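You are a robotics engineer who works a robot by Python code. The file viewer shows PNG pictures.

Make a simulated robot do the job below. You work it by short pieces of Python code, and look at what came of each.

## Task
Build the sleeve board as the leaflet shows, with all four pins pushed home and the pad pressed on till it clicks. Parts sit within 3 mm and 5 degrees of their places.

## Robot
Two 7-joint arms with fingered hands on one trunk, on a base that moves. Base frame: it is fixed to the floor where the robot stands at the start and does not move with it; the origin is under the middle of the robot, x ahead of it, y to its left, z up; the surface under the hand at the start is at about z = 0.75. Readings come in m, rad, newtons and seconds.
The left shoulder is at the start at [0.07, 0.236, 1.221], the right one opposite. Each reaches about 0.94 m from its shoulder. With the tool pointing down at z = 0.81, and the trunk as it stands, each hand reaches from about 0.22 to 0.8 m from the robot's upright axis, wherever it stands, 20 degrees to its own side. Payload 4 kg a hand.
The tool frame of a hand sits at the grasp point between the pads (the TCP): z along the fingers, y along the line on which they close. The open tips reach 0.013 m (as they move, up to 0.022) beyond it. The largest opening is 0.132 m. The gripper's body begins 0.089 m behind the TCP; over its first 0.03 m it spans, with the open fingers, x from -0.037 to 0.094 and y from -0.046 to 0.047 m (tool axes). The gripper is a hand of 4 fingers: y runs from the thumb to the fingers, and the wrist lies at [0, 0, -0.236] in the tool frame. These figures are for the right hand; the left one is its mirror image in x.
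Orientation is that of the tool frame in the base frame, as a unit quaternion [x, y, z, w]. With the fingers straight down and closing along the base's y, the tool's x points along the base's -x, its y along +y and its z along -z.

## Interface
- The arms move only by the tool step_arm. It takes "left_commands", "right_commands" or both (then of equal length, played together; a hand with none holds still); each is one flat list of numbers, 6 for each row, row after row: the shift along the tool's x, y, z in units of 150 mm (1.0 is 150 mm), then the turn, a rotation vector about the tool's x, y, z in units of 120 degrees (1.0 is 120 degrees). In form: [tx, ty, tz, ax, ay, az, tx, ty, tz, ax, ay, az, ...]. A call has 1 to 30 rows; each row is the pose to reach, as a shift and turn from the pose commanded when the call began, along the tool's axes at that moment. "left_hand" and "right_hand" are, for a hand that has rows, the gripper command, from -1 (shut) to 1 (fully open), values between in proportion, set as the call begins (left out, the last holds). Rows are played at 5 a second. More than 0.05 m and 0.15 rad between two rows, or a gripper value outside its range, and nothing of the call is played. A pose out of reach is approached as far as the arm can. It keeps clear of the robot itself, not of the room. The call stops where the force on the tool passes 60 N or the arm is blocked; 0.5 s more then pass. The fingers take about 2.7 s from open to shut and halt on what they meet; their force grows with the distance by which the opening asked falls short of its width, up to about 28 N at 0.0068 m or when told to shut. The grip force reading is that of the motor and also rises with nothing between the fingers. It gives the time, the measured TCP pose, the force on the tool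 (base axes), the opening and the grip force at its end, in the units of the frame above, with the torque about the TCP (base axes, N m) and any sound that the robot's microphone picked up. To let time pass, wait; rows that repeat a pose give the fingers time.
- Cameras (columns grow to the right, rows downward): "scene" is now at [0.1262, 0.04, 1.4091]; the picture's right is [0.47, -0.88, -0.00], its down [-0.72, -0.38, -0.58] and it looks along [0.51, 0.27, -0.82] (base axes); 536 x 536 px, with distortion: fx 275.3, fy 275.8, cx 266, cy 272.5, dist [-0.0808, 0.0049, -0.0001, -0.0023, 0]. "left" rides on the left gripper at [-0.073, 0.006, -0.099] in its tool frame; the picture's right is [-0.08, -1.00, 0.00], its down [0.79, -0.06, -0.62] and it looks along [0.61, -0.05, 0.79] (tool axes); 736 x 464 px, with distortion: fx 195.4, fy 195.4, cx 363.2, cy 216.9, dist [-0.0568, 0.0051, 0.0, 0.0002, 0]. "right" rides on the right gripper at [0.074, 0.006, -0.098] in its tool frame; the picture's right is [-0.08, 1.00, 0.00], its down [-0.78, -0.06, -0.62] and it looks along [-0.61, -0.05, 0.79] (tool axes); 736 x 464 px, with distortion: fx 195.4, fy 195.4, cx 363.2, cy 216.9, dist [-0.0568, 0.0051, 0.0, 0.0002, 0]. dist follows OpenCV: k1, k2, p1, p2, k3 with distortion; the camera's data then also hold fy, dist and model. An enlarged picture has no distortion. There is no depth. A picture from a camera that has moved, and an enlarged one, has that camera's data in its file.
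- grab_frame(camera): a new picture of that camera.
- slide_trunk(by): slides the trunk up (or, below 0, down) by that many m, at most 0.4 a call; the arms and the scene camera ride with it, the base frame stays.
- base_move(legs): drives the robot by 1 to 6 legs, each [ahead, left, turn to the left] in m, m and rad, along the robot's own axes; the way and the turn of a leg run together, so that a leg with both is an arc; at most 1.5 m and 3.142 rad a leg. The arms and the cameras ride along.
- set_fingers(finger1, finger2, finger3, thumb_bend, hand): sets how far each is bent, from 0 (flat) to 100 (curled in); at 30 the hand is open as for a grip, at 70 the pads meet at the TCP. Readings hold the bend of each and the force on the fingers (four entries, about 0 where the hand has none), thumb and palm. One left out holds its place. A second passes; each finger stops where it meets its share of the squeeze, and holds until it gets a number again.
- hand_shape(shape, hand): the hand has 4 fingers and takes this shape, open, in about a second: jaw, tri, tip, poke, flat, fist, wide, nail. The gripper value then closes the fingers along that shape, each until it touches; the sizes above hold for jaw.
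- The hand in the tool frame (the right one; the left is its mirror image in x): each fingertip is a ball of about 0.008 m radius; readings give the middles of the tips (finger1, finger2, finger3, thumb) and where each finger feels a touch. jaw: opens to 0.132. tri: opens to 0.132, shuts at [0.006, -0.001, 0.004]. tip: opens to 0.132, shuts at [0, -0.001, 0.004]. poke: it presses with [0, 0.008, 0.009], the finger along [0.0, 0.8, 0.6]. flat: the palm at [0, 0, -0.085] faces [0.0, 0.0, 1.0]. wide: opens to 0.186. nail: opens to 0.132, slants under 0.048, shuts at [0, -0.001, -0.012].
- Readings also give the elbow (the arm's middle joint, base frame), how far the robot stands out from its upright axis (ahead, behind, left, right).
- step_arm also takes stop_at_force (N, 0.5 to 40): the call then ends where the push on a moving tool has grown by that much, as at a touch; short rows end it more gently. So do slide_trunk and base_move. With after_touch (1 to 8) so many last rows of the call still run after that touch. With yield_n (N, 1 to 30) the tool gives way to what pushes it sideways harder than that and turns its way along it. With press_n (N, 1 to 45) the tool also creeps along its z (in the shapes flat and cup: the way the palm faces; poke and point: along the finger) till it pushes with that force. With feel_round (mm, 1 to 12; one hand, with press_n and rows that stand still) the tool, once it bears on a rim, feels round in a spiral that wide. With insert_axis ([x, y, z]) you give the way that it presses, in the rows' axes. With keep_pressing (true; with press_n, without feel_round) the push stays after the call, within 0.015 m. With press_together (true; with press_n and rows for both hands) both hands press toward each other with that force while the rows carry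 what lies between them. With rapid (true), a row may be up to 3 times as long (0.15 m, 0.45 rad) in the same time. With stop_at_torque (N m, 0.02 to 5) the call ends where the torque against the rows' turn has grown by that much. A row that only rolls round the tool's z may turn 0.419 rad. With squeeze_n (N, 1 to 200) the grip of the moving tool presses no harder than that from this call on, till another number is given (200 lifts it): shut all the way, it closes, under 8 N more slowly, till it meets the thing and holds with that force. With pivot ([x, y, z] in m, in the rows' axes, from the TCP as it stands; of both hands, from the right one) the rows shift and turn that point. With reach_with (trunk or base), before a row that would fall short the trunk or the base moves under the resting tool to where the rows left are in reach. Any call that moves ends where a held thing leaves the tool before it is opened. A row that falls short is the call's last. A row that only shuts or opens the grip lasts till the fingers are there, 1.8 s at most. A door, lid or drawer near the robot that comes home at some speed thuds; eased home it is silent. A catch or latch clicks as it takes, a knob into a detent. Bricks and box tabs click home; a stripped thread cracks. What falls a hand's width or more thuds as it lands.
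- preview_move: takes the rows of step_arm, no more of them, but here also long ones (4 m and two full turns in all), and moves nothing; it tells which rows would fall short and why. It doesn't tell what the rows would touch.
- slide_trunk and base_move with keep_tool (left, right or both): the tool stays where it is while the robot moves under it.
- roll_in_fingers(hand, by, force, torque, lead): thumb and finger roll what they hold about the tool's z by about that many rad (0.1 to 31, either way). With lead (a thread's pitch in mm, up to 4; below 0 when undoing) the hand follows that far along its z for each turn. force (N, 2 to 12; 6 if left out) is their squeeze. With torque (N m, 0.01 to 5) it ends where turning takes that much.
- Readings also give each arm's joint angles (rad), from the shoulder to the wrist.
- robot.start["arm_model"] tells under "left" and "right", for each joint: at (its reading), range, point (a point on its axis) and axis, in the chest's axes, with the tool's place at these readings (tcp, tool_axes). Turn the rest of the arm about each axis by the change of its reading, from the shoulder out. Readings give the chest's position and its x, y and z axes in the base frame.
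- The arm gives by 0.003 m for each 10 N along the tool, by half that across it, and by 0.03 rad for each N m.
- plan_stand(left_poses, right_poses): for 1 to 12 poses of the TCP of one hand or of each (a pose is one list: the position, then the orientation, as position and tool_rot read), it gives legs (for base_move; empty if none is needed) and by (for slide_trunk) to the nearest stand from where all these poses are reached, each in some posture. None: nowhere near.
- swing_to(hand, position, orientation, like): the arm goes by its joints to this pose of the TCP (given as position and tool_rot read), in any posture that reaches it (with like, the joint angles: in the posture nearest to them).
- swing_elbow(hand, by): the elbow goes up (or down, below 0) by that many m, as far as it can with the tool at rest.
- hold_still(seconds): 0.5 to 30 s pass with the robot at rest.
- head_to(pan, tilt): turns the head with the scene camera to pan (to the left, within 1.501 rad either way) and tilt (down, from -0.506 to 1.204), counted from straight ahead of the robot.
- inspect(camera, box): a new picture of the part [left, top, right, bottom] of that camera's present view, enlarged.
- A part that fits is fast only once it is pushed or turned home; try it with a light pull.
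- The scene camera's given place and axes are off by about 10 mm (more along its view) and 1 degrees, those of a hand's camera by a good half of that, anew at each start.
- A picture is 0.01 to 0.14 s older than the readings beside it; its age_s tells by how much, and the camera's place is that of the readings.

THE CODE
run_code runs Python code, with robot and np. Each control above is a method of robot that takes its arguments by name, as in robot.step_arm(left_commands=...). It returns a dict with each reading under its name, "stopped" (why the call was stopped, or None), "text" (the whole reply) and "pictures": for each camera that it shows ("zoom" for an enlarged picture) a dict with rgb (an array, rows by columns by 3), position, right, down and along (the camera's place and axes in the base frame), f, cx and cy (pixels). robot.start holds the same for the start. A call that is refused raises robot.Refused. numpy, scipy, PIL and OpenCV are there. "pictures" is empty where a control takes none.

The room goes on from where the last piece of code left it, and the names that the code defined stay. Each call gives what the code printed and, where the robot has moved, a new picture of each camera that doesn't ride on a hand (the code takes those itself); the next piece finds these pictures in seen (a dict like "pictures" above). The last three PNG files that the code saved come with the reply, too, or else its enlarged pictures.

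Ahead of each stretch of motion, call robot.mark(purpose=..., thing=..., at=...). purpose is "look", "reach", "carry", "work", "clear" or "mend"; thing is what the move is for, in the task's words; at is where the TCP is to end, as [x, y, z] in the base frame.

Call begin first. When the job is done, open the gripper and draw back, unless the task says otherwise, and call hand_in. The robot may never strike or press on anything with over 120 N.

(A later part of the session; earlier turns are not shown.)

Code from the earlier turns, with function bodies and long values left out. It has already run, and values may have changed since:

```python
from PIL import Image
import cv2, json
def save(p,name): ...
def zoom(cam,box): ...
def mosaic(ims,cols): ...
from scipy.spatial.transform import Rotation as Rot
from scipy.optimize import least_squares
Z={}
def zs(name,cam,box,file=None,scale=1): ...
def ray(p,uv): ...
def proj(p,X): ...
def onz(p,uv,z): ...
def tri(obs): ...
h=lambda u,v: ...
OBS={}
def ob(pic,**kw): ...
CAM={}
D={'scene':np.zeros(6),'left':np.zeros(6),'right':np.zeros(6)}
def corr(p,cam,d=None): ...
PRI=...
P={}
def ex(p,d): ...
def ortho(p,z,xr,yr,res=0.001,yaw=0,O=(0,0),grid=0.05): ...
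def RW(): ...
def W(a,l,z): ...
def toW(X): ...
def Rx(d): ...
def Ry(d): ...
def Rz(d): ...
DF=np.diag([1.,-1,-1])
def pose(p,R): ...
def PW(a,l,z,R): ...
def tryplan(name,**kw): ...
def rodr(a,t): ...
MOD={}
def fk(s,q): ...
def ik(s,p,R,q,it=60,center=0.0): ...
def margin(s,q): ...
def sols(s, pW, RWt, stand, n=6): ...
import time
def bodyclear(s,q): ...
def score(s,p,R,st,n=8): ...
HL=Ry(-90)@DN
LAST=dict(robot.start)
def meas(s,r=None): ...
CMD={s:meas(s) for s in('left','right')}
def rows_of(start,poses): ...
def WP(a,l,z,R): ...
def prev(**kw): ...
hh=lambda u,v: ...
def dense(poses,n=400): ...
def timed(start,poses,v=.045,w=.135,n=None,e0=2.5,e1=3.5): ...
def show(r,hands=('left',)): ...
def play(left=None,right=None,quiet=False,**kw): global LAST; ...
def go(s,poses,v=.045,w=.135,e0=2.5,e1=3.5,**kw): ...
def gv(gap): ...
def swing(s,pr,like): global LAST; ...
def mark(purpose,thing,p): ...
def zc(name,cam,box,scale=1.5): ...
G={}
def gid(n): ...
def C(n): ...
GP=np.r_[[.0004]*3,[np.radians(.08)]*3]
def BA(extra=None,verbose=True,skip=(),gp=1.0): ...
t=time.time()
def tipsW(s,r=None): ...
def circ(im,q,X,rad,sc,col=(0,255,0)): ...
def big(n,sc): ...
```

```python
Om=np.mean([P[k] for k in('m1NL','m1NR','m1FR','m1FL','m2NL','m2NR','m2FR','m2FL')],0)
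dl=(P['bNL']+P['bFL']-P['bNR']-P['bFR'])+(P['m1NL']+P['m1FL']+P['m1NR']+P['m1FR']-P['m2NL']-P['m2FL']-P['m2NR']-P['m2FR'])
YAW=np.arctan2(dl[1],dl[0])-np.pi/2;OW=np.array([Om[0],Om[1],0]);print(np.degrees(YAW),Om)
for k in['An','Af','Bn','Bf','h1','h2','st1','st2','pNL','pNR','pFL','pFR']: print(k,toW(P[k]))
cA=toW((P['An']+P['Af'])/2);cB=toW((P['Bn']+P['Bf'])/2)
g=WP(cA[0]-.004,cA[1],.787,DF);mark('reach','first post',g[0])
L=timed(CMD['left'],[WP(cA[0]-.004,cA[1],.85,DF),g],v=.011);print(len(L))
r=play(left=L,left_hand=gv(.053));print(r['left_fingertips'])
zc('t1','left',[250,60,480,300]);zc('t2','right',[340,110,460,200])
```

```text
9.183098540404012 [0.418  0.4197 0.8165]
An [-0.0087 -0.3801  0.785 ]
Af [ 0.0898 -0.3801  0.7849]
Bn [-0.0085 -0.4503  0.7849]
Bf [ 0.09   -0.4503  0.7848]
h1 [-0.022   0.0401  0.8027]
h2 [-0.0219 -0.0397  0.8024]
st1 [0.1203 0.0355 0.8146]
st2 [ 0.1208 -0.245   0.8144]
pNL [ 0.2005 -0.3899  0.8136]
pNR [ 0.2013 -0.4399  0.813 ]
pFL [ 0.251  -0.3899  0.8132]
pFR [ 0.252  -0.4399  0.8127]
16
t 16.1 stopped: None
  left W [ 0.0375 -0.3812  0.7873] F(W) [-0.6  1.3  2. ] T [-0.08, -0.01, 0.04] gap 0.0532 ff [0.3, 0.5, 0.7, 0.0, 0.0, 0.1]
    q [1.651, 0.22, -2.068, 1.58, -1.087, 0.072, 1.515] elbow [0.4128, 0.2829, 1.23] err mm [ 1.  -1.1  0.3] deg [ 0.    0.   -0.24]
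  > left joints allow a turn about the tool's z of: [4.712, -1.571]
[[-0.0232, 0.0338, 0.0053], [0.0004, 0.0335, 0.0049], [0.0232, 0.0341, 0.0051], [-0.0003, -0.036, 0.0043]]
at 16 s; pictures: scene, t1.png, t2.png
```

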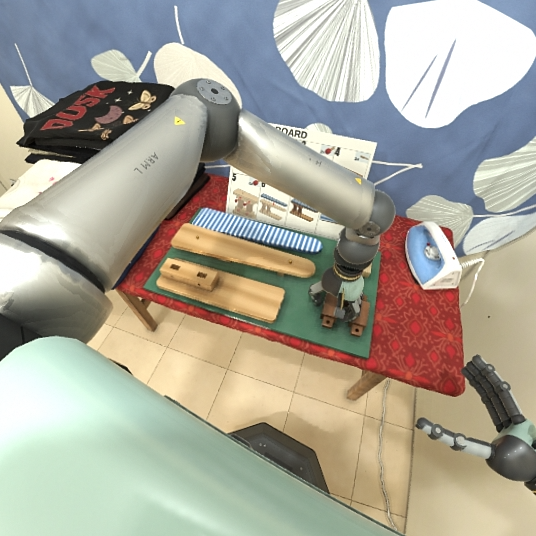

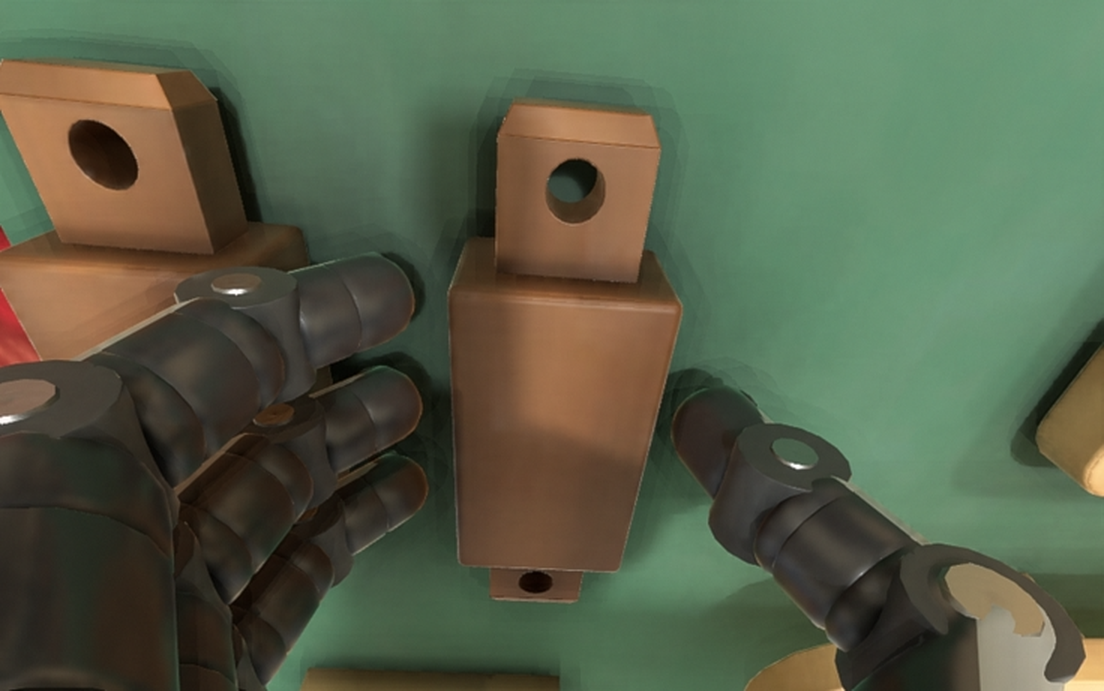

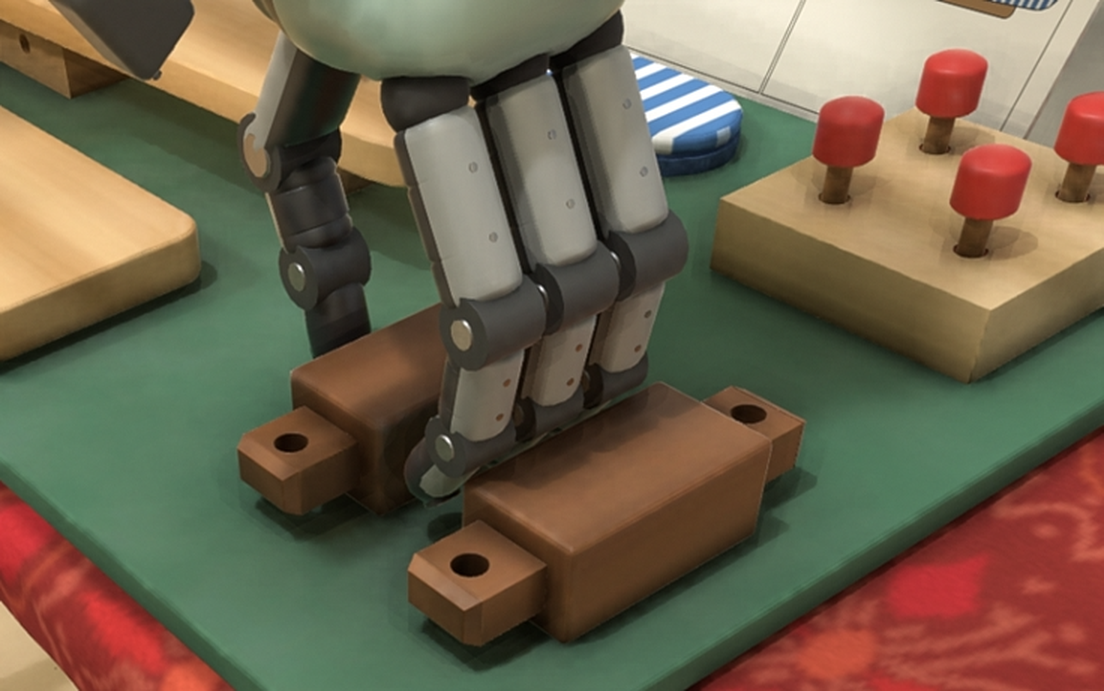

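```python
ob('t1',An=hh(576,191),Af=hh(536,582))
print(toW(onz(C('t1'),hh(103,154),.785)),toW(onz(C('t1'),hh(576,191),.785)),toW(onz(C('t1'),hh(536,582),.785)))
print([toW(onz(C('t2'),hh(*uv),.785)) for uv in[(291,442),(470,565),(748,413)]])
g=WP(cA[0]-.004,cA[1]+.0005,.785,DF)
r=play(left=timed(CMD['left'],[g],n=4),left_hand=-1);print(r['left_fingertips'],r['left_gripper_force'])
zc('t3','left',[250,60,480,300]);zc('t4','right',[340,110,460,200])
```

```text
[-0.0073 -0.4519  0.785 ] [-0.0077 -0.3787  0.785 ] [ 0.0906 -0.3787  0.785 ]
[array([-0.009 , -0.3796,  0.785 ]), array([-0.0086, -0.4527,  0.785 ]), array([ 0.0894, -0.4534,  0.785 ])]
t 18.0 stopped: None
  left W [ 0.0357 -0.3799  0.7852] F(W) [-0.7  0.2  1.9] T [-0.04, 0.0, 0.0] gap 0.0361 ff [8.9, 8.9, 8.9, 0.0, 26.8, 0.1]
    q [1.646, 0.22, -2.07, 1.58, -1.086, 0.068, 1.513] elbow [0.4147, 0.2852, 1.2306] err mm [-0.9 -0.3  0.2] deg [ 0.    0.   -0.24]
  > left joints allow a turn about the tool's z of: [4.712, -1.571]
[[-0.0229, 0.0242, 0.0046], [0.0006, 0.0252, 0.0052], [0.023, 0.0254, 0.0052], [0.0005, -0.0277, 0.0028]] 27.7
at 18 s; pictures: scene, t3.png, t4.png
```

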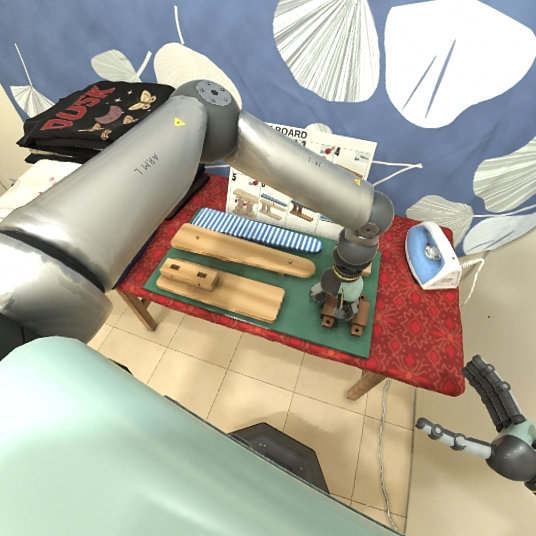

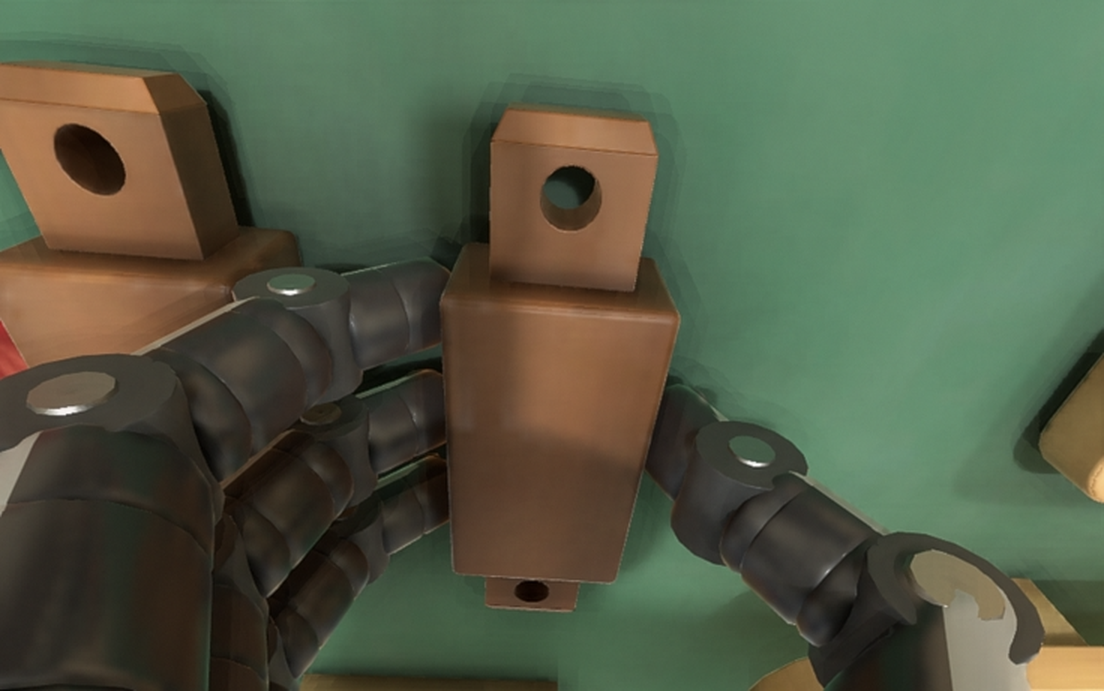

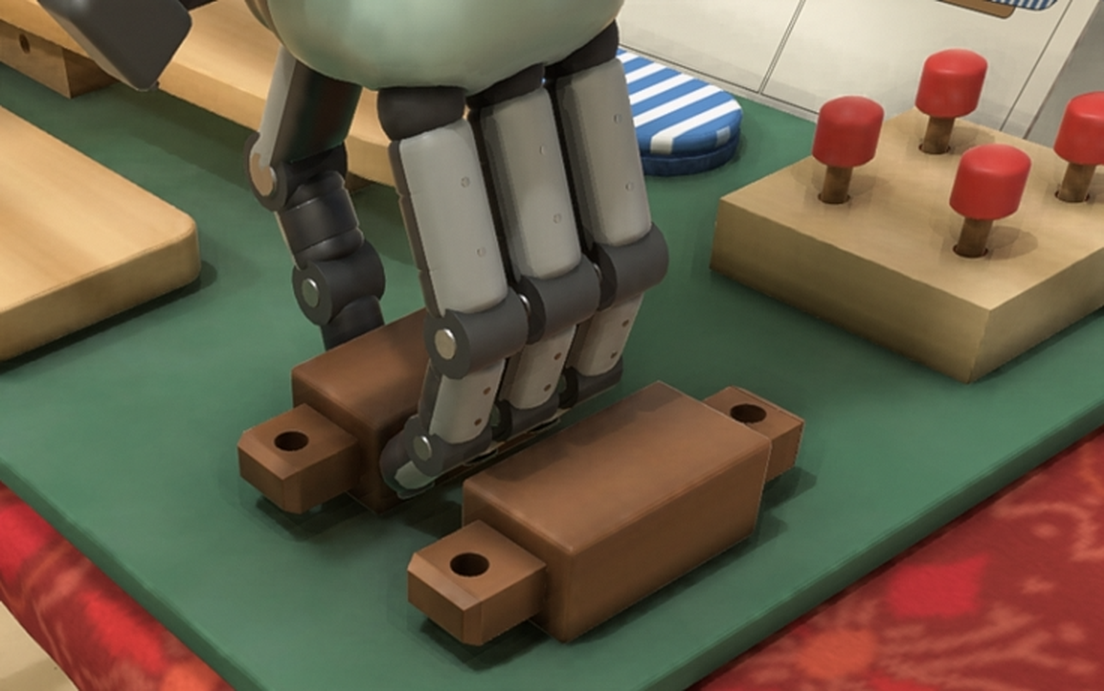

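```python
def chest(r=None):
    r=r or LAST;return np.array(r['chest position']),np.array(r['chest axes']).T
def ikW(s,pr,q0,center=.3,dz=0):
    c,Rc=chest();U,_,Vt=np.linalg.svd(Rc);Rc=U@Vt
    return ik(s,Rc.T@(pr[0]-c-[0,0,dz]),Rc.T@pr[1],q0,center=center)
def fkW(s,q,dz=0):
    c,Rc=chest();U,_,Vt=np.linalg.svd(Rc);Rc=U@Vt;x,R,pts,_=fk(s,q);return Rc@x+c+[0,0,dz],Rc@R,pts@Rc.T+c+[0,0,dz]
qn=np.array(LAST['left_joint angles'])
lift=WP(.03,-.37,.87,DF);q1,e=ikW('left',lift,qn,0)
hov=WP(-.007,.041,.90,HL)
for q0 in ([-.89,.4,.26,2.04,.27,.26,2.11],[-.6,.8,-.6,2.1,1.1,.1,2.1]):
    q2,e=ikW('left',hov,q0,0);print(q2.round(2),e)
    for t in np.linspace(0,1,9):
        x,R,pts=fkW('left',q1+(q2-q1)*t);Rw=RW().T@R;print('    ',toW(x).round(2),'z',Rw[:,2].round(2),'x',Rw[:,0].round(2),'elbow',pts[3].round(2))
ax=np.array([1,0,-1])/np.sqrt(2)
for sg in(1,-1):
    Rm=Rot.from_rotvec(sg*ax*np.pi/2).as_matrix()@DF;print(sg,Rm[:,2].round(2),Rm[:,0].round(2))
    path=[lift,WP(.0,-.17,.93,Rm),WP(-.007,.035,.925,HL),hov]
    L=timed(CMD['left'],path);print(len(L),prev(left=L[::-2][::-1])['text'])
```

```text
[-0.94  0.42  0.32  2.17  0.27  0.15  2.14] 1.8550539556838726e-05
     [ 0.03 -0.37  0.87] z [ 0. -0. -1.] x [1. 0. 0.] elbow [0.4  0.31 1.28]
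     [-0.1  -0.51  0.85] z [-0.31 -0.39 -0.87] x [ 0.95 -0.05 -0.31] elbow [0.41 0.31 1.17]
     [-0.18 -0.6   0.92] z [-0.47 -0.71 -0.52] x [ 0.8  -0.1  -0.59] elbow [0.38 0.31 1.07]
     [-0.16 -0.64  1.01] z [-0.37 -0.92 -0.11] x [ 0.6  -0.15 -0.79] elbow [0.31 0.32 0.99]
     [-0.08 -0.6   1.05] z [-0.04 -0.98  0.2 ] x [ 0.38 -0.2  -0.9 ] elbow [0.23 0.33 0.92]
     [ 0.02 -0.5   1.03] z [ 0.38 -0.87  0.31] x [ 0.22 -0.24 -0.95] elbow [0.12 0.34 0.89]
     [ 0.08 -0.33  0.96] z [ 0.75 -0.62  0.23] x [ 0.11 -0.24 -0.97] elbow [0.02 0.36 0.9 ]
     [ 0.06 -0.14  0.9 ] z [ 0.95 -0.3   0.09] x [ 0.05 -0.16 -0.99] elbow [-0.09  0.37  0.94]
     [-0.01  0.04  0.9 ] z [1. 0. 0.] x [ 0. -0. -1.] elbow [-0.17  0.38  1.01]
[-0.92  1.2  -0.35  2.12  1.25 -0.03  2.4 ] 5.1454365982132104e-05
     [ 0.03 -0.37  0.87] z [ 0. -0. -1.] x [1. 0. 0.] elbow [0.4  0.31 1.28]
     [-0.06 -0.48  0.83] z [-0.25 -0.44 -0.86] x [ 0.94  0.09 -0.32] elbow [0.4  0.34 1.17]
     [-0.1  -0.55  0.85] z [-0.27 -0.79 -0.55] x [ 0.77  0.17 -0.62] elbow [0.35 0.38 1.08]
     [-0.06 -0.55  0.88] z [-0.04 -0.97 -0.25] x [ 0.51  0.2  -0.84] elbow [0.28 0.41 1.01]
     [-0.   -0.48  0.88] z [ 0.32 -0.94 -0.09] x [ 0.23  0.17 -0.96] elbow [0.2  0.45 0.98]
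     [ 0.04 -0.36  0.85] z [ 0.65 -0.76 -0.06] x [ 0.03  0.1  -0.99] elbow [0.11 0.48 0.98]
     [ 0.05 -0.21  0.84] z [ 0.87 -0.48 -0.08] x [-0.07  0.04 -1.  ] elbow [0.04 0.51 1.01]
     [ 0.03 -0.07  0.85] z [ 0.98 -0.21 -0.07] x [-0.07  0.01 -1.  ] elbow [-0.01  0.53  1.06]
     [-0.01  0.04  0.9 ] z [ 1. -0. -0.] x [-0. -0. -1.] elbow [-0.02  0.55  1.11]
1 [ 0.5   0.71 -0.5 ] [ 0.5  -0.71 -0.5 ]
29 left hand would fall short: row 9, 10, 11, 12, 13, 14, 15 (row 9: joint 3, 5 at its end (1 is at the shoulder); short by 0.027 m and 0.192 rad; another posture of the arm reaches the last pose; with reach_with the robot looks for a place from which the rows are in reach)
left fingertips at the last pose, as now bent (base frame): [[0.405, 0.484, 0.923], [0.405, 0.484, 0.9], [0.405, 0.484, 0.877], [0.412, 0.433, 0.9]]
-1 [ 0.5  -0.71 -0.5 ] [ 0.5   0.71 -0.5 ]
29 left hand would fall short: row 13, 15 (row 13: joint 5 at its end (1 is at the shoulder); short by 0.011 m and 0.087 rad; another posture of the arm reaches the last pose; with reach_with the robot looks for a place from which the rows are in reach)
left fingertips at the last pose, as now bent (base frame): [[0.405, 0.484, 0.923], [0.405, 0.484, 0.9], [0.405, 0.484, 0.877], [0.412, 0.433, 0.9]]
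at 18 s; pictures: scene
```

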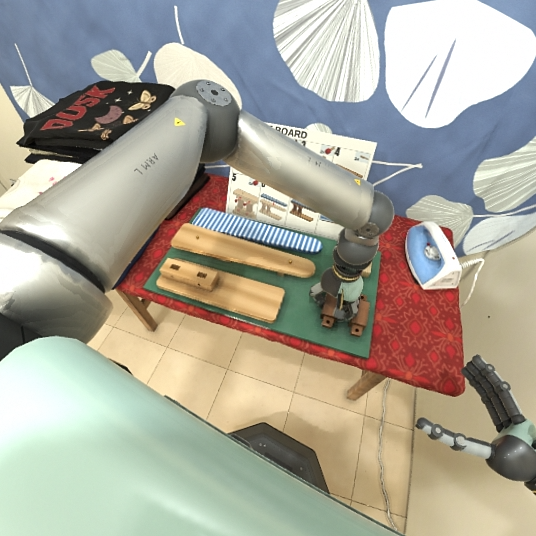

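```python
def sim(s,q,L,center=.15,pr=True):
    out=[]
    for i,p in enumerate(L):
        q,e=ikW(s,p,q,0)
        if center:
            rg=MOD[s]['rg'];u=(q-rg.mean(1))/((rg[:,1]-rg[:,0])/2);q,e=ikW(s,p,q-center*u**5,0)
        out.append(q)
        if pr and (i%3==0 or i==len(L)-1): print('    ',i,q.round(2),round(e,3),fkW(s,q)[2][3].round(2))
    return np.array(out)
def zx(z,x):
    z=np.array(z,float);z/=np.linalg.norm(z);x=np.array(x,float);x-=z*(x@z);x/=np.linalg.norm(x);return np.c_[x,np.cross(z,x),z]
cands={
 'a':[WP(.035,-.38,.84,DF),WP(.03,-.33,.91,zx([.1,-.8,-.6],[.75,.3,-.55])),WP(.01,-.17,.93,zx([.65,-.72,-.15],[.1,.15,-1])),WP(-.007,.02,.92,zx([1,-.1,0],[0,0,-1])),hov],
 'b':[WP(.035,-.38,.84,DF),WP(.03,-.31,.91,zx([.25,-.75,-.6],[.7,.5,-.5])),WP(.01,-.14,.93,zx([.75,-.6,-.2],[.1,.3,-1])),WP(-.007,.03,.92,HL),hov]}
for k,path in cands.items():
    L=timed(CMD['left'],path);print(k,len(L),prev(left=L[::-2][::-1])['text'].split('\n')[0]);sim('left',qn,L)
```

```text
a 29 every row is in reach
     0 [ 1.65  0.23 -2.05  1.58 -1.1   0.08  1.51] 0.0 [0.41 0.28 1.23]
     3 [ 1.72  0.42 -1.93  1.74 -1.09  0.13  1.61] 0.0 [0.4  0.35 1.26]
     6 [ 1.62  0.75 -1.8   1.9  -0.91  0.13  1.69] 0.0 [0.34 0.45 1.23]
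     9 [ 1.44  1.04 -1.71  2.02 -0.63  0.15  1.74] 0.0 [0.27 0.52 1.19]
     12 [ 1.22  1.25 -1.66  2.1  -0.31  0.17  1.86] 0.0 [0.2  0.55 1.17]
     15 [ 1.01  1.42 -1.66  2.17  0.05  0.18  2.04] 0.0 [0.14 0.57 1.17]
     18 [ 0.82  1.54 -1.72  2.22  0.43  0.19  2.24] 0.0 [0.1  0.58 1.19]
     21 [ 0.64  1.58 -1.83  2.24  0.88  0.13  2.37] 0.0 [0.08 0.58 1.19]
     24 [ 0.45  1.52 -1.9   2.19  1.38  0.    2.43] 0.0 [0.08 0.58 1.17]
     27 [-0.56  1.37 -0.85  2.11  1.46 -0.1   2.44] 0.0 [0.04 0.57 1.13]
     28 [-0.57  1.35 -0.84  2.09  1.46 -0.11  2.44] 0.0 [0.03 0.57 1.12]
b 29 left hand would fall short: row 14, 15 (row 14: joint 5 at its end (1 is at the shoulder); short by 0.043 m and 0.209 rad; another posture of the arm reaches the last pose; with reach_with the robot looks for a place from which the rows are in reach)
     0 [ 1.65  0.23 -2.05  1.58 -1.1   0.08  1.51] 0.0 [0.41 0.28 1.23]
     3 [ 1.72  0.42 -1.93  1.75 -1.1   0.1   1.63] 0.0 [0.4  0.35 1.26]
     6 [ 1.64  0.74 -1.81  1.95 -0.92  0.04  1.76] 0.0 [0.35 0.45 1.23]
     9 [ 1.47  1.05 -1.73  2.1  -0.66 -0.02  1.82] 0.0 [0.27 0.52 1.19]
     12 [ 1.26  1.29 -1.7   2.2  -0.3  -0.04  1.87] 0.0 [0.19 0.56 1.18]
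     15 [ 1.06  1.48 -1.73  2.27  0.07 -0.02  1.97] 0.0 [0.12 0.58 1.18]
     18 [ 0.87  1.6  -1.81  2.3   0.48  0.02  2.12] 0.0 [0.08 0.58 1.2 ]
     21 [ 0.7   1.61 -1.93  2.29  0.94  0.01  2.25] 0.0 [0.07 0.58 1.2 ]
     24 [ 0.51  1.5  -1.98  2.21  1.45 -0.08  2.35] 0.0 [0.08 0.58 1.17]
     27 [-0.65  1.35 -0.74  2.12  1.44 -0.11  2.42] 0.0 [0.03 0.57 1.13]
     28 [-0.65  1.33 -0.73  2.1   1.43 -0.1   2.43] 0.0 [0.03 0.57 1.12]
at 18 s; pictures: scene
```

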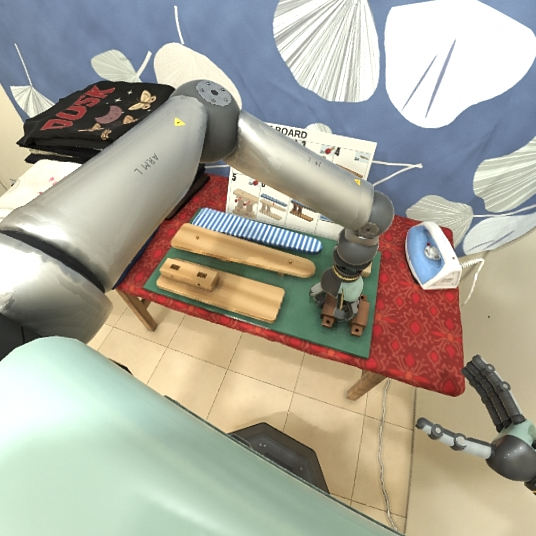

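```python
L=timed(CMD['left'],cands['a'])
tx=prev(left=L+[WP(-.007,.041,.855,HL)])['text'].split('\n')[0];print(tx)
if tx.startswith('every'):
    mark('carry','first post',WP(-.007,.041,.857,HL)[0])
    r=play(left=L);print(r['left_fingertips'],r['chest position'])
    zc('t5','left',[250,110,480,330]);zc('t6','right',[250,50,345,135]);zc('t7','scene',[135,225,225,315],2)
```

```text
left hand would fall short: row 30 (row 30: joint 1, 2, 5 at its end (1 is at the shoulder); short by 0.016 m and 1.972 rad; another posture of the arm reaches the last pose; with reach_with the robot looks for a place from which the rows are in reach)
at 18 s; pictures: scene
```

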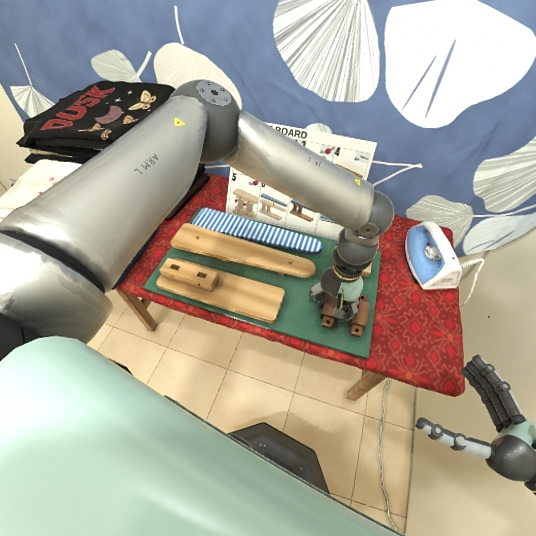

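```python
def rows_of(start,poses):
    p0,R0=start;out=[];last=np.zeros(3)
    for p,R in poses:
        v=Rot.from_matrix(R0.T@R).as_rotvec();n=np.linalg.norm(v)
        if n>1e-6:
            v2=v*(1-2*np.pi/n)
            if np.linalg.norm(v2-last)<np.linalg.norm(v-last): v=v2
        last=v
        out+=list(R0.T@(p-p0)/0.15)+list(v/np.radians(120))
    return [float(x) for x in out]
tx=prev(left=L+[WP(-.007,.041,.855,HL)])['text'].split('\n')[0];print(tx)
if tx.startswith('every'):
    mark('carry','first post',WP(-.007,.041,.857,HL)[0])
    r=play(left=L);print(r['left_fingertips'],r['chest position'])
    zc('t5','left',[250,110,480,330]);zc('t6','right',[250,50,345,135]);zc('t7','scene',[135,225,225,315],2)
```

```text
every row is in reach
t 19.4 stopped: stopped in row 6 (left hand): the held thing left the tool; the commanded pose is now the measured one
  left W [ 0.034  -0.381   0.8616] F(W) [-0.6 -0.  -0.1] T [0.01, 0.04, 0.0] gap 0.0088 ff [0.0, 0.0, 0.1, 0.0, 0.0, 0.1]
    q [1.73, 0.421, -1.941, 1.752, -1.08, 0.131, 1.621] elbow [0.3968, 0.3516, 1.2604] err mm [  41.  -422.   -38.4] deg [ 116.5    -2.27 -121.66]
  > left joints allow a turn about the tool's z of: [4.887, -1.396]
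  > stopped in row 6 (left hand): the held thing left the tool; the commanded pose is now the measured one
[[-0.0231, 0.0126, 0.0055], [-0.0006, 0.0137, 0.0066], [0.0238, 0.0126, 0.0047], [0.0001, -0.0121, 0.0022]] [0.004, -0.003, 1.22]
at 20 s; pictures: scene, t5.png, t6.png, t7.png
```

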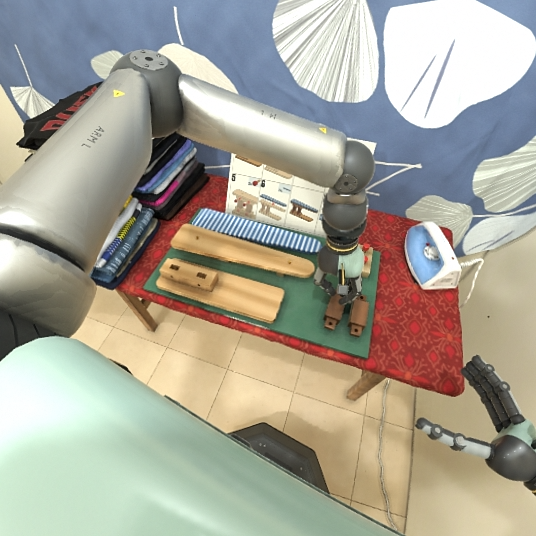

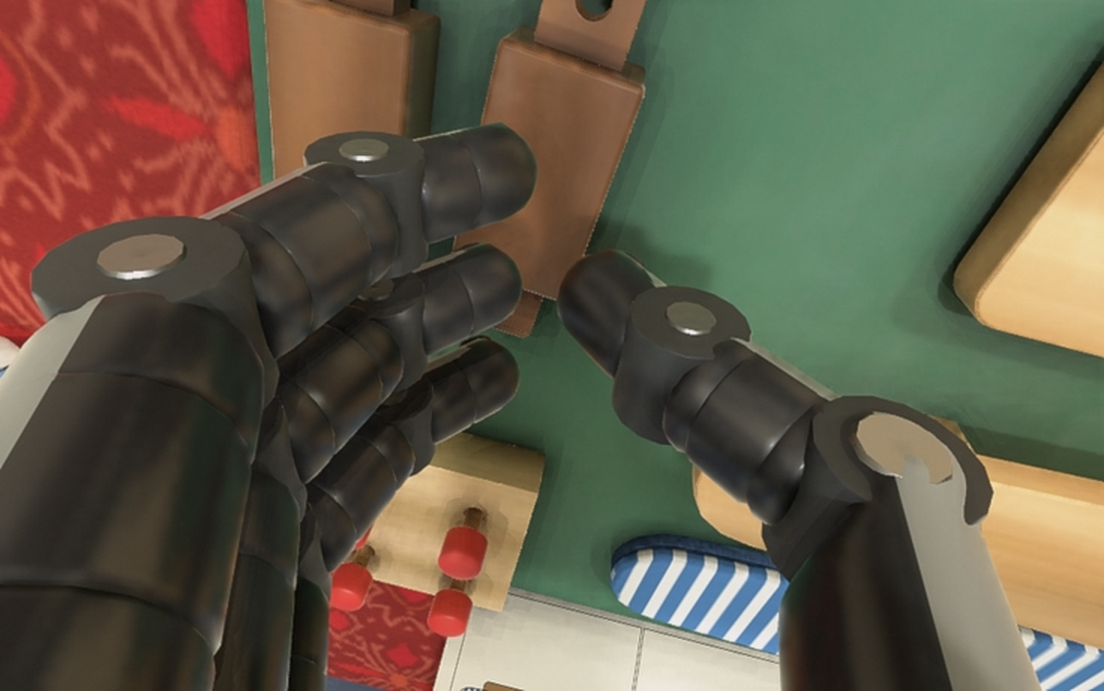

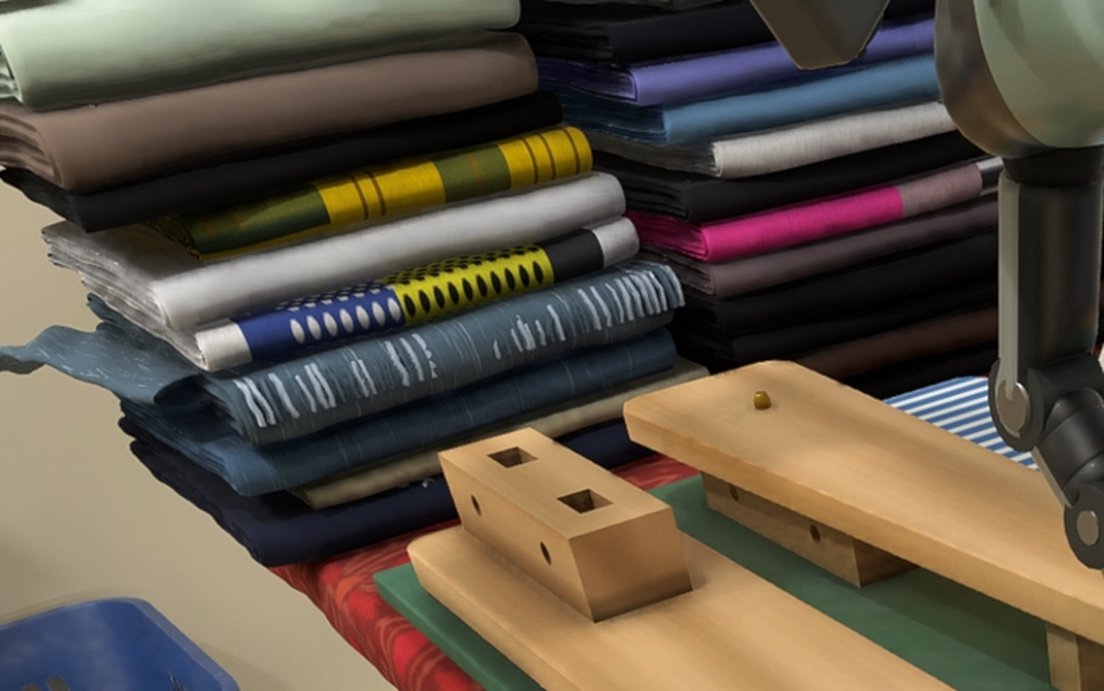

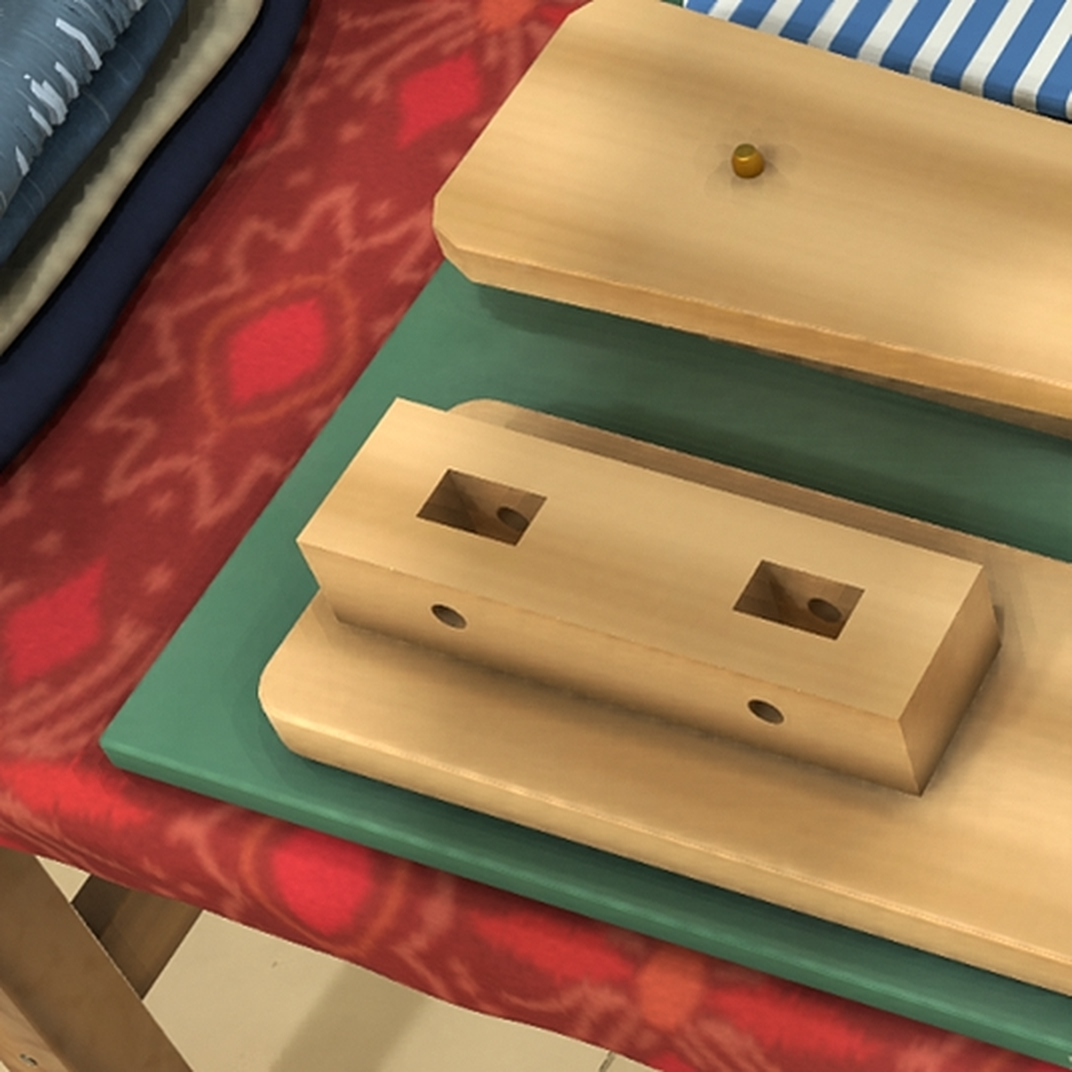

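```python
print(LAST['text'])
zc('t8','left',[270,50,460,260]);zc('t9','right',[340,120,460,200]);zc('t10','scene',[300,262,380,342],2)
```

```text
time: 19.4
left_position: [0.5124, 0.049, 0.8616]
left_tool_rot: [0.986, 0.141, -0.015, 0.082]
left_ft_force: [-0.6, -0.1, -0.1]
left_torque: [0.01, 0.04, 0.0]
left_finger_gap: 0.0088
left_gripper_force: 0.2
left_shape: jaw
left_bend: [67.0, 66.0, 67.0, 68.0]
left_finger forces: [0.0, 0.0, 0.1, 0.0, 0.0, 0.1]
left_fingertips: [[-0.0231, 0.0126, 0.0055], [-0.0006, 0.0137, 0.0066], [0.0238, 0.0126, 0.0047], [0.0001, -0.0121, 0.0022]]
left_joint angles: [1.73, 0.421, -1.941, 1.752, -1.08, 0.131, 1.621]
left_elbow: [0.3968, 0.3516, 1.2604]
right_position: [0.3638, -0.1952, 0.9288]
right_tool_rot: [0.648, 0.404, 0.547, -0.344]
right_ft_force: [0.5, -0.1, 0.1]
right_torque: [0.0, -0.02, 0.04]
right_finger_gap: 0.1318
right_gripper_force: 0.0
right_shape: jaw
right_bend: [30.0, 30.0, 30.0, 30.0]
right_finger forces: [0.0, 0.0, 0.1, 0.0, 0.0, 0.0]
right_fingertips: [[0.0227, 0.0742, 0.0049], [0.0006, 0.0736, 0.0053], [-0.0232, 0.0736, 0.0049], [-0.0001, -0.0752, 0.0042]]
right_joint angles: [-0.621, 0.63, 0.483, 2.243, -1.044, 0.435, 2.107]
right_elbow: [-0.065, -0.4527, 0.9804]
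left joints allow a turn about the tool's z of: [4.887, -1.396]
trunk travel left (down, up): [-0.699, 0.241]
robot x, y, heading: [-0.0015, 0.0007, 0.001]
stands out: [0.56, 0.288, 0.421, 0.532]
chest position: [0.004, -0.003, 1.22]
chest axes: [[1.0, 0.0002, -0.003], [-0.0002, 1.0, 0.0031], [0.003, -0.0031, 1.0]]
head pan, tilt: [0.49, 0.949]
stopped in row 6 (left hand): the held thing left the tool; the commanded pose is now the measured one
at 20 s; pictures: t8.png, t9.png, t10.png
```

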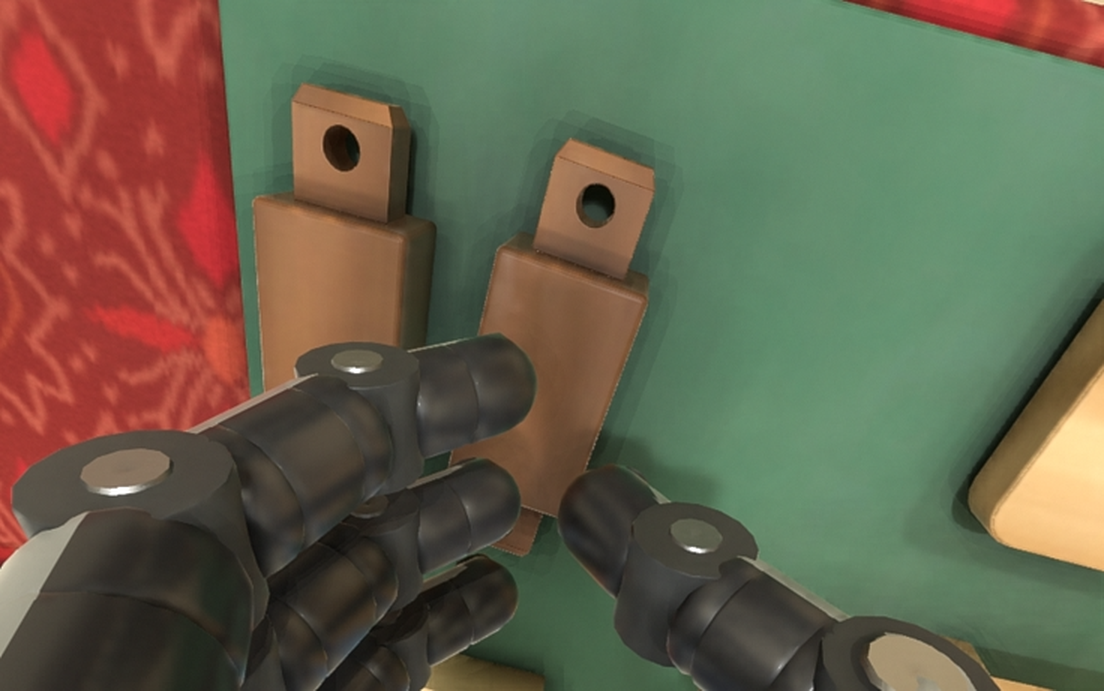

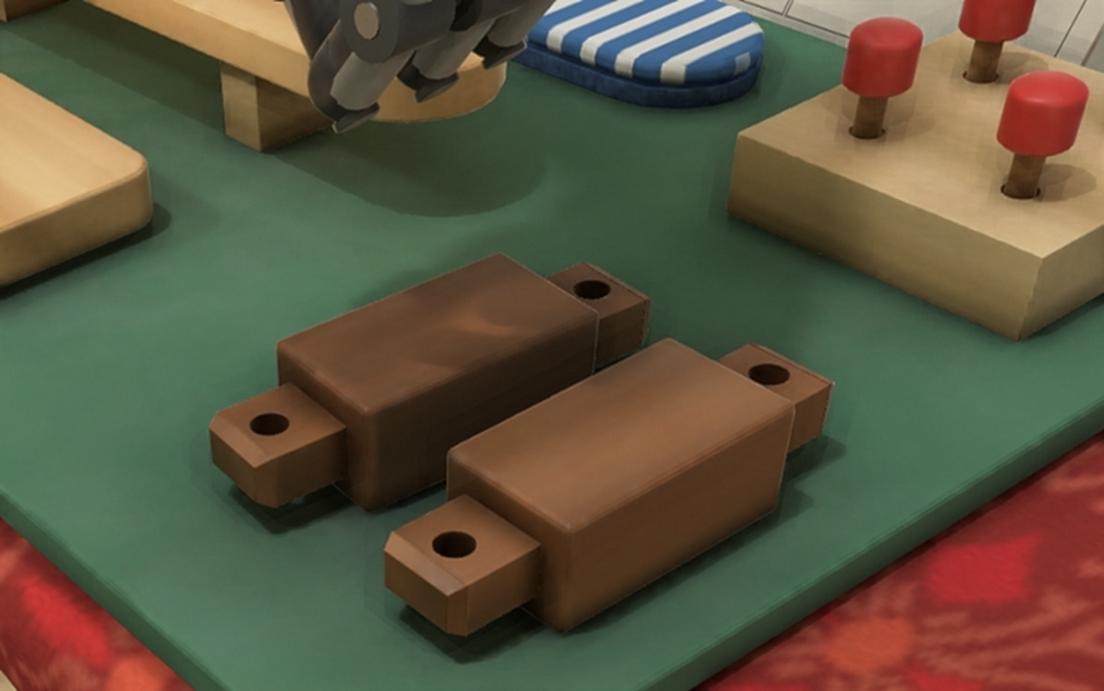

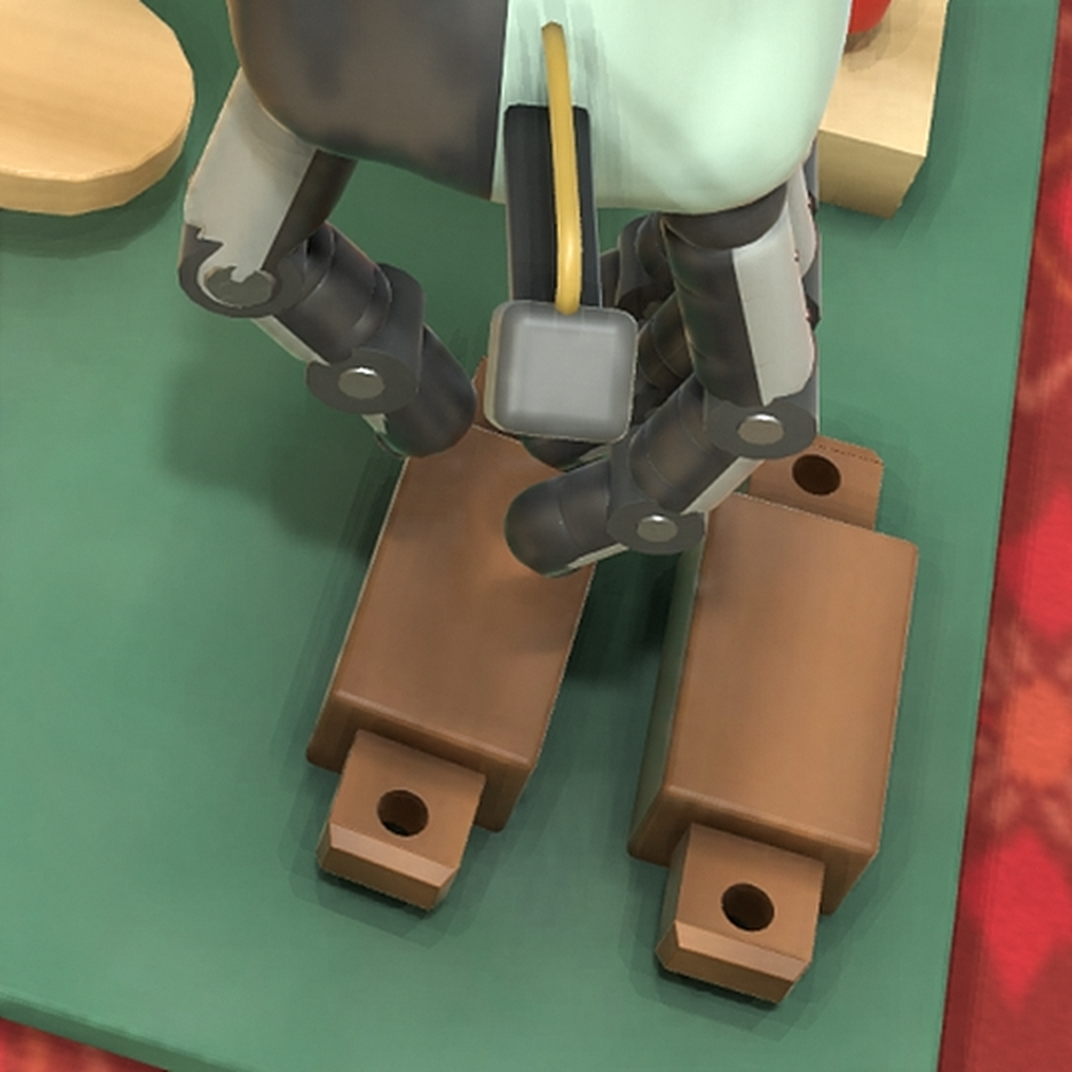

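```python
def T(**kw):
    X,e=tri([(C(n),uv) for n,uv in kw.items()]);return toW(X),(e*1000).round(1)
print('An',T(t8=hh(595,205),t9=hh(269,424),t10=h(403,812)))
print('Bn',T(t8=hh(341,148),t9=hh(454,544),t10=h(748,907)))
print('Bf',T(t9=hh(769,374),t10=h(816,474)))
print('Af',toW(onz(C('t9'),hh(591,289),.785)),toW(onz(C('t9'),hh(269,424),.785)))
print('B top corners',[toW(onz(C('t10'),h(*uv),.793)) for uv in[(657,790),(870,845),(918,545)]],'bottom',toW(onz(C('t10'),h(629,853),.763)))
print('pin block',T(t9=hh(1019,340),t10=h(893,217)))
```

```text
An (array([-0.0093, -0.3882,  0.785 ]), array([0.6, 0.3, 0.8]))
Bn (array([-0.0074, -0.4524,  0.785 ]), array([0.6, 0.5, 1. ]))
Bf (array([ 0.0902, -0.4531,  0.7854]), array([0.4, 0.4]))
Af [ 0.0887 -0.3959  0.785 ] [-0.009  -0.3877  0.785 ]
B top corners [array([ 0.0054, -0.4317,  0.793 ]), array([ 0.007 , -0.4708,  0.793 ]), array([ 0.0746, -0.4723,  0.793 ])] bottom [ 0.0072 -0.4337  0.763 ]
pin block (array([ 0.1763, -0.4652,  0.764 ]), array([0.2, 0.2]))
at 20 s; pictures: none, as the robot has not moved
```

```python
LOG=[]
_play=play
def play(*a,**k):
    r=_play(*a,**k);LOG.append({x:y for x,y in r.items() if x!='pictures'});return r
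def extra(r,s='left'):
    for ln in r['text'].split('\n'):
        if ln.startswith(s+'_') and not any(x in ln for x in('position','tool_rot','ft_force','torque','finger_gap','joint angles','elbow','finger forces')): print('   ',ln)
mark('mend','first post',W(.037,-.379,.781))
L=timed(CMD['left'],[WP(.037,-.388,.812,Rz(-2.3)@DF)],v=.009,e0=1.5,e1=1.5)+timed(WP(.037,-.388,.812,Rz(-2.3)@DF),[WP(.037,-.388,.799,Rz(-2.3)@DF),WP(.037,-.3745,.781,DF)],v=.005,e0=0,e1=2);print(len(L))
r=play(left=L,left_hand=gv(.054));extra(r)
r=play(left=timed(CMD['left'],[WP(.037,-.378,.781,DF)],n=5),left_hand=-1,squeeze_n=8);extra(r)
zc('t3','left',[250,60,480,300]);zc('t4','right',[340,110,460,200])
```

```text
16
t 23.0 stopped: None
  left W [ 0.0357 -0.372   0.7815] F(W) [-0.2  0.3 -0.9] T [0.0, 0.02, -0.02] gap 0.0532 ff [0.0, 0.0, 0.1, 0.0, 0.1, 0.0]
    q [1.635, 0.243, -2.068, 1.593, -1.086, 0.049, 1.51] elbow [0.4125, 0.2921, 1.2291] err mm [-1.3  2.5  0.5] deg [-0.11  0.01 -0.01]
  > left joints allow a turn about the tool's z of: [4.712, -1.571]
    left_gripper_force: 0.1
    left_shape: jaw
    left_bend: [54.0, 54.0, 54.0, 54.0]
    left_fingertips: [[-0.023, 0.0347, 0.0047], [0.0006, 0.0352, 0.0063], [0.0226, 0.0339, 0.0044], [0.0006, -0.0357, 0.0045]]
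t 24.7 stopped: None
  left W [ 0.0356 -0.3746  0.7817] F(W) [-1.   1.  -1.2] T [-0.01, -0.02, 0.0] gap 0.0362 ff [2.0, 3.0, 2.4, 0.0, 7.6, 0.0]
    q [1.634, 0.234, -2.066, 1.585, -1.087, 0.052, 1.51] elbow [0.4122, 0.289, 1.2256] err mm [-1.4  3.4  0.7] deg [ 0.    0.   -0.01]
  > left joints allow a turn about the tool's z of: [4.712, -1.571]
    left_gripper_force: 7.9
    left_shape: jaw
    left_bend: [59.0, 59.0, 59.0, 59.0]
    left_fingertips: [[-0.023, 0.026, 0.0047], [-0.0007, 0.0263, 0.0051], [0.0225, 0.0261, 0.0051], [-0.0006, -0.0269, 0.0038]]
    left_touch: [[-0.0237, 0.0196, 0.005], [-0.0001, 0.0196, 0.0048], [0.0231, 0.0201, 0.0049], [-0.0008, -0.0201, 0.0035]]
at 25 s; pictures: scene, t3.png, t4.png
```

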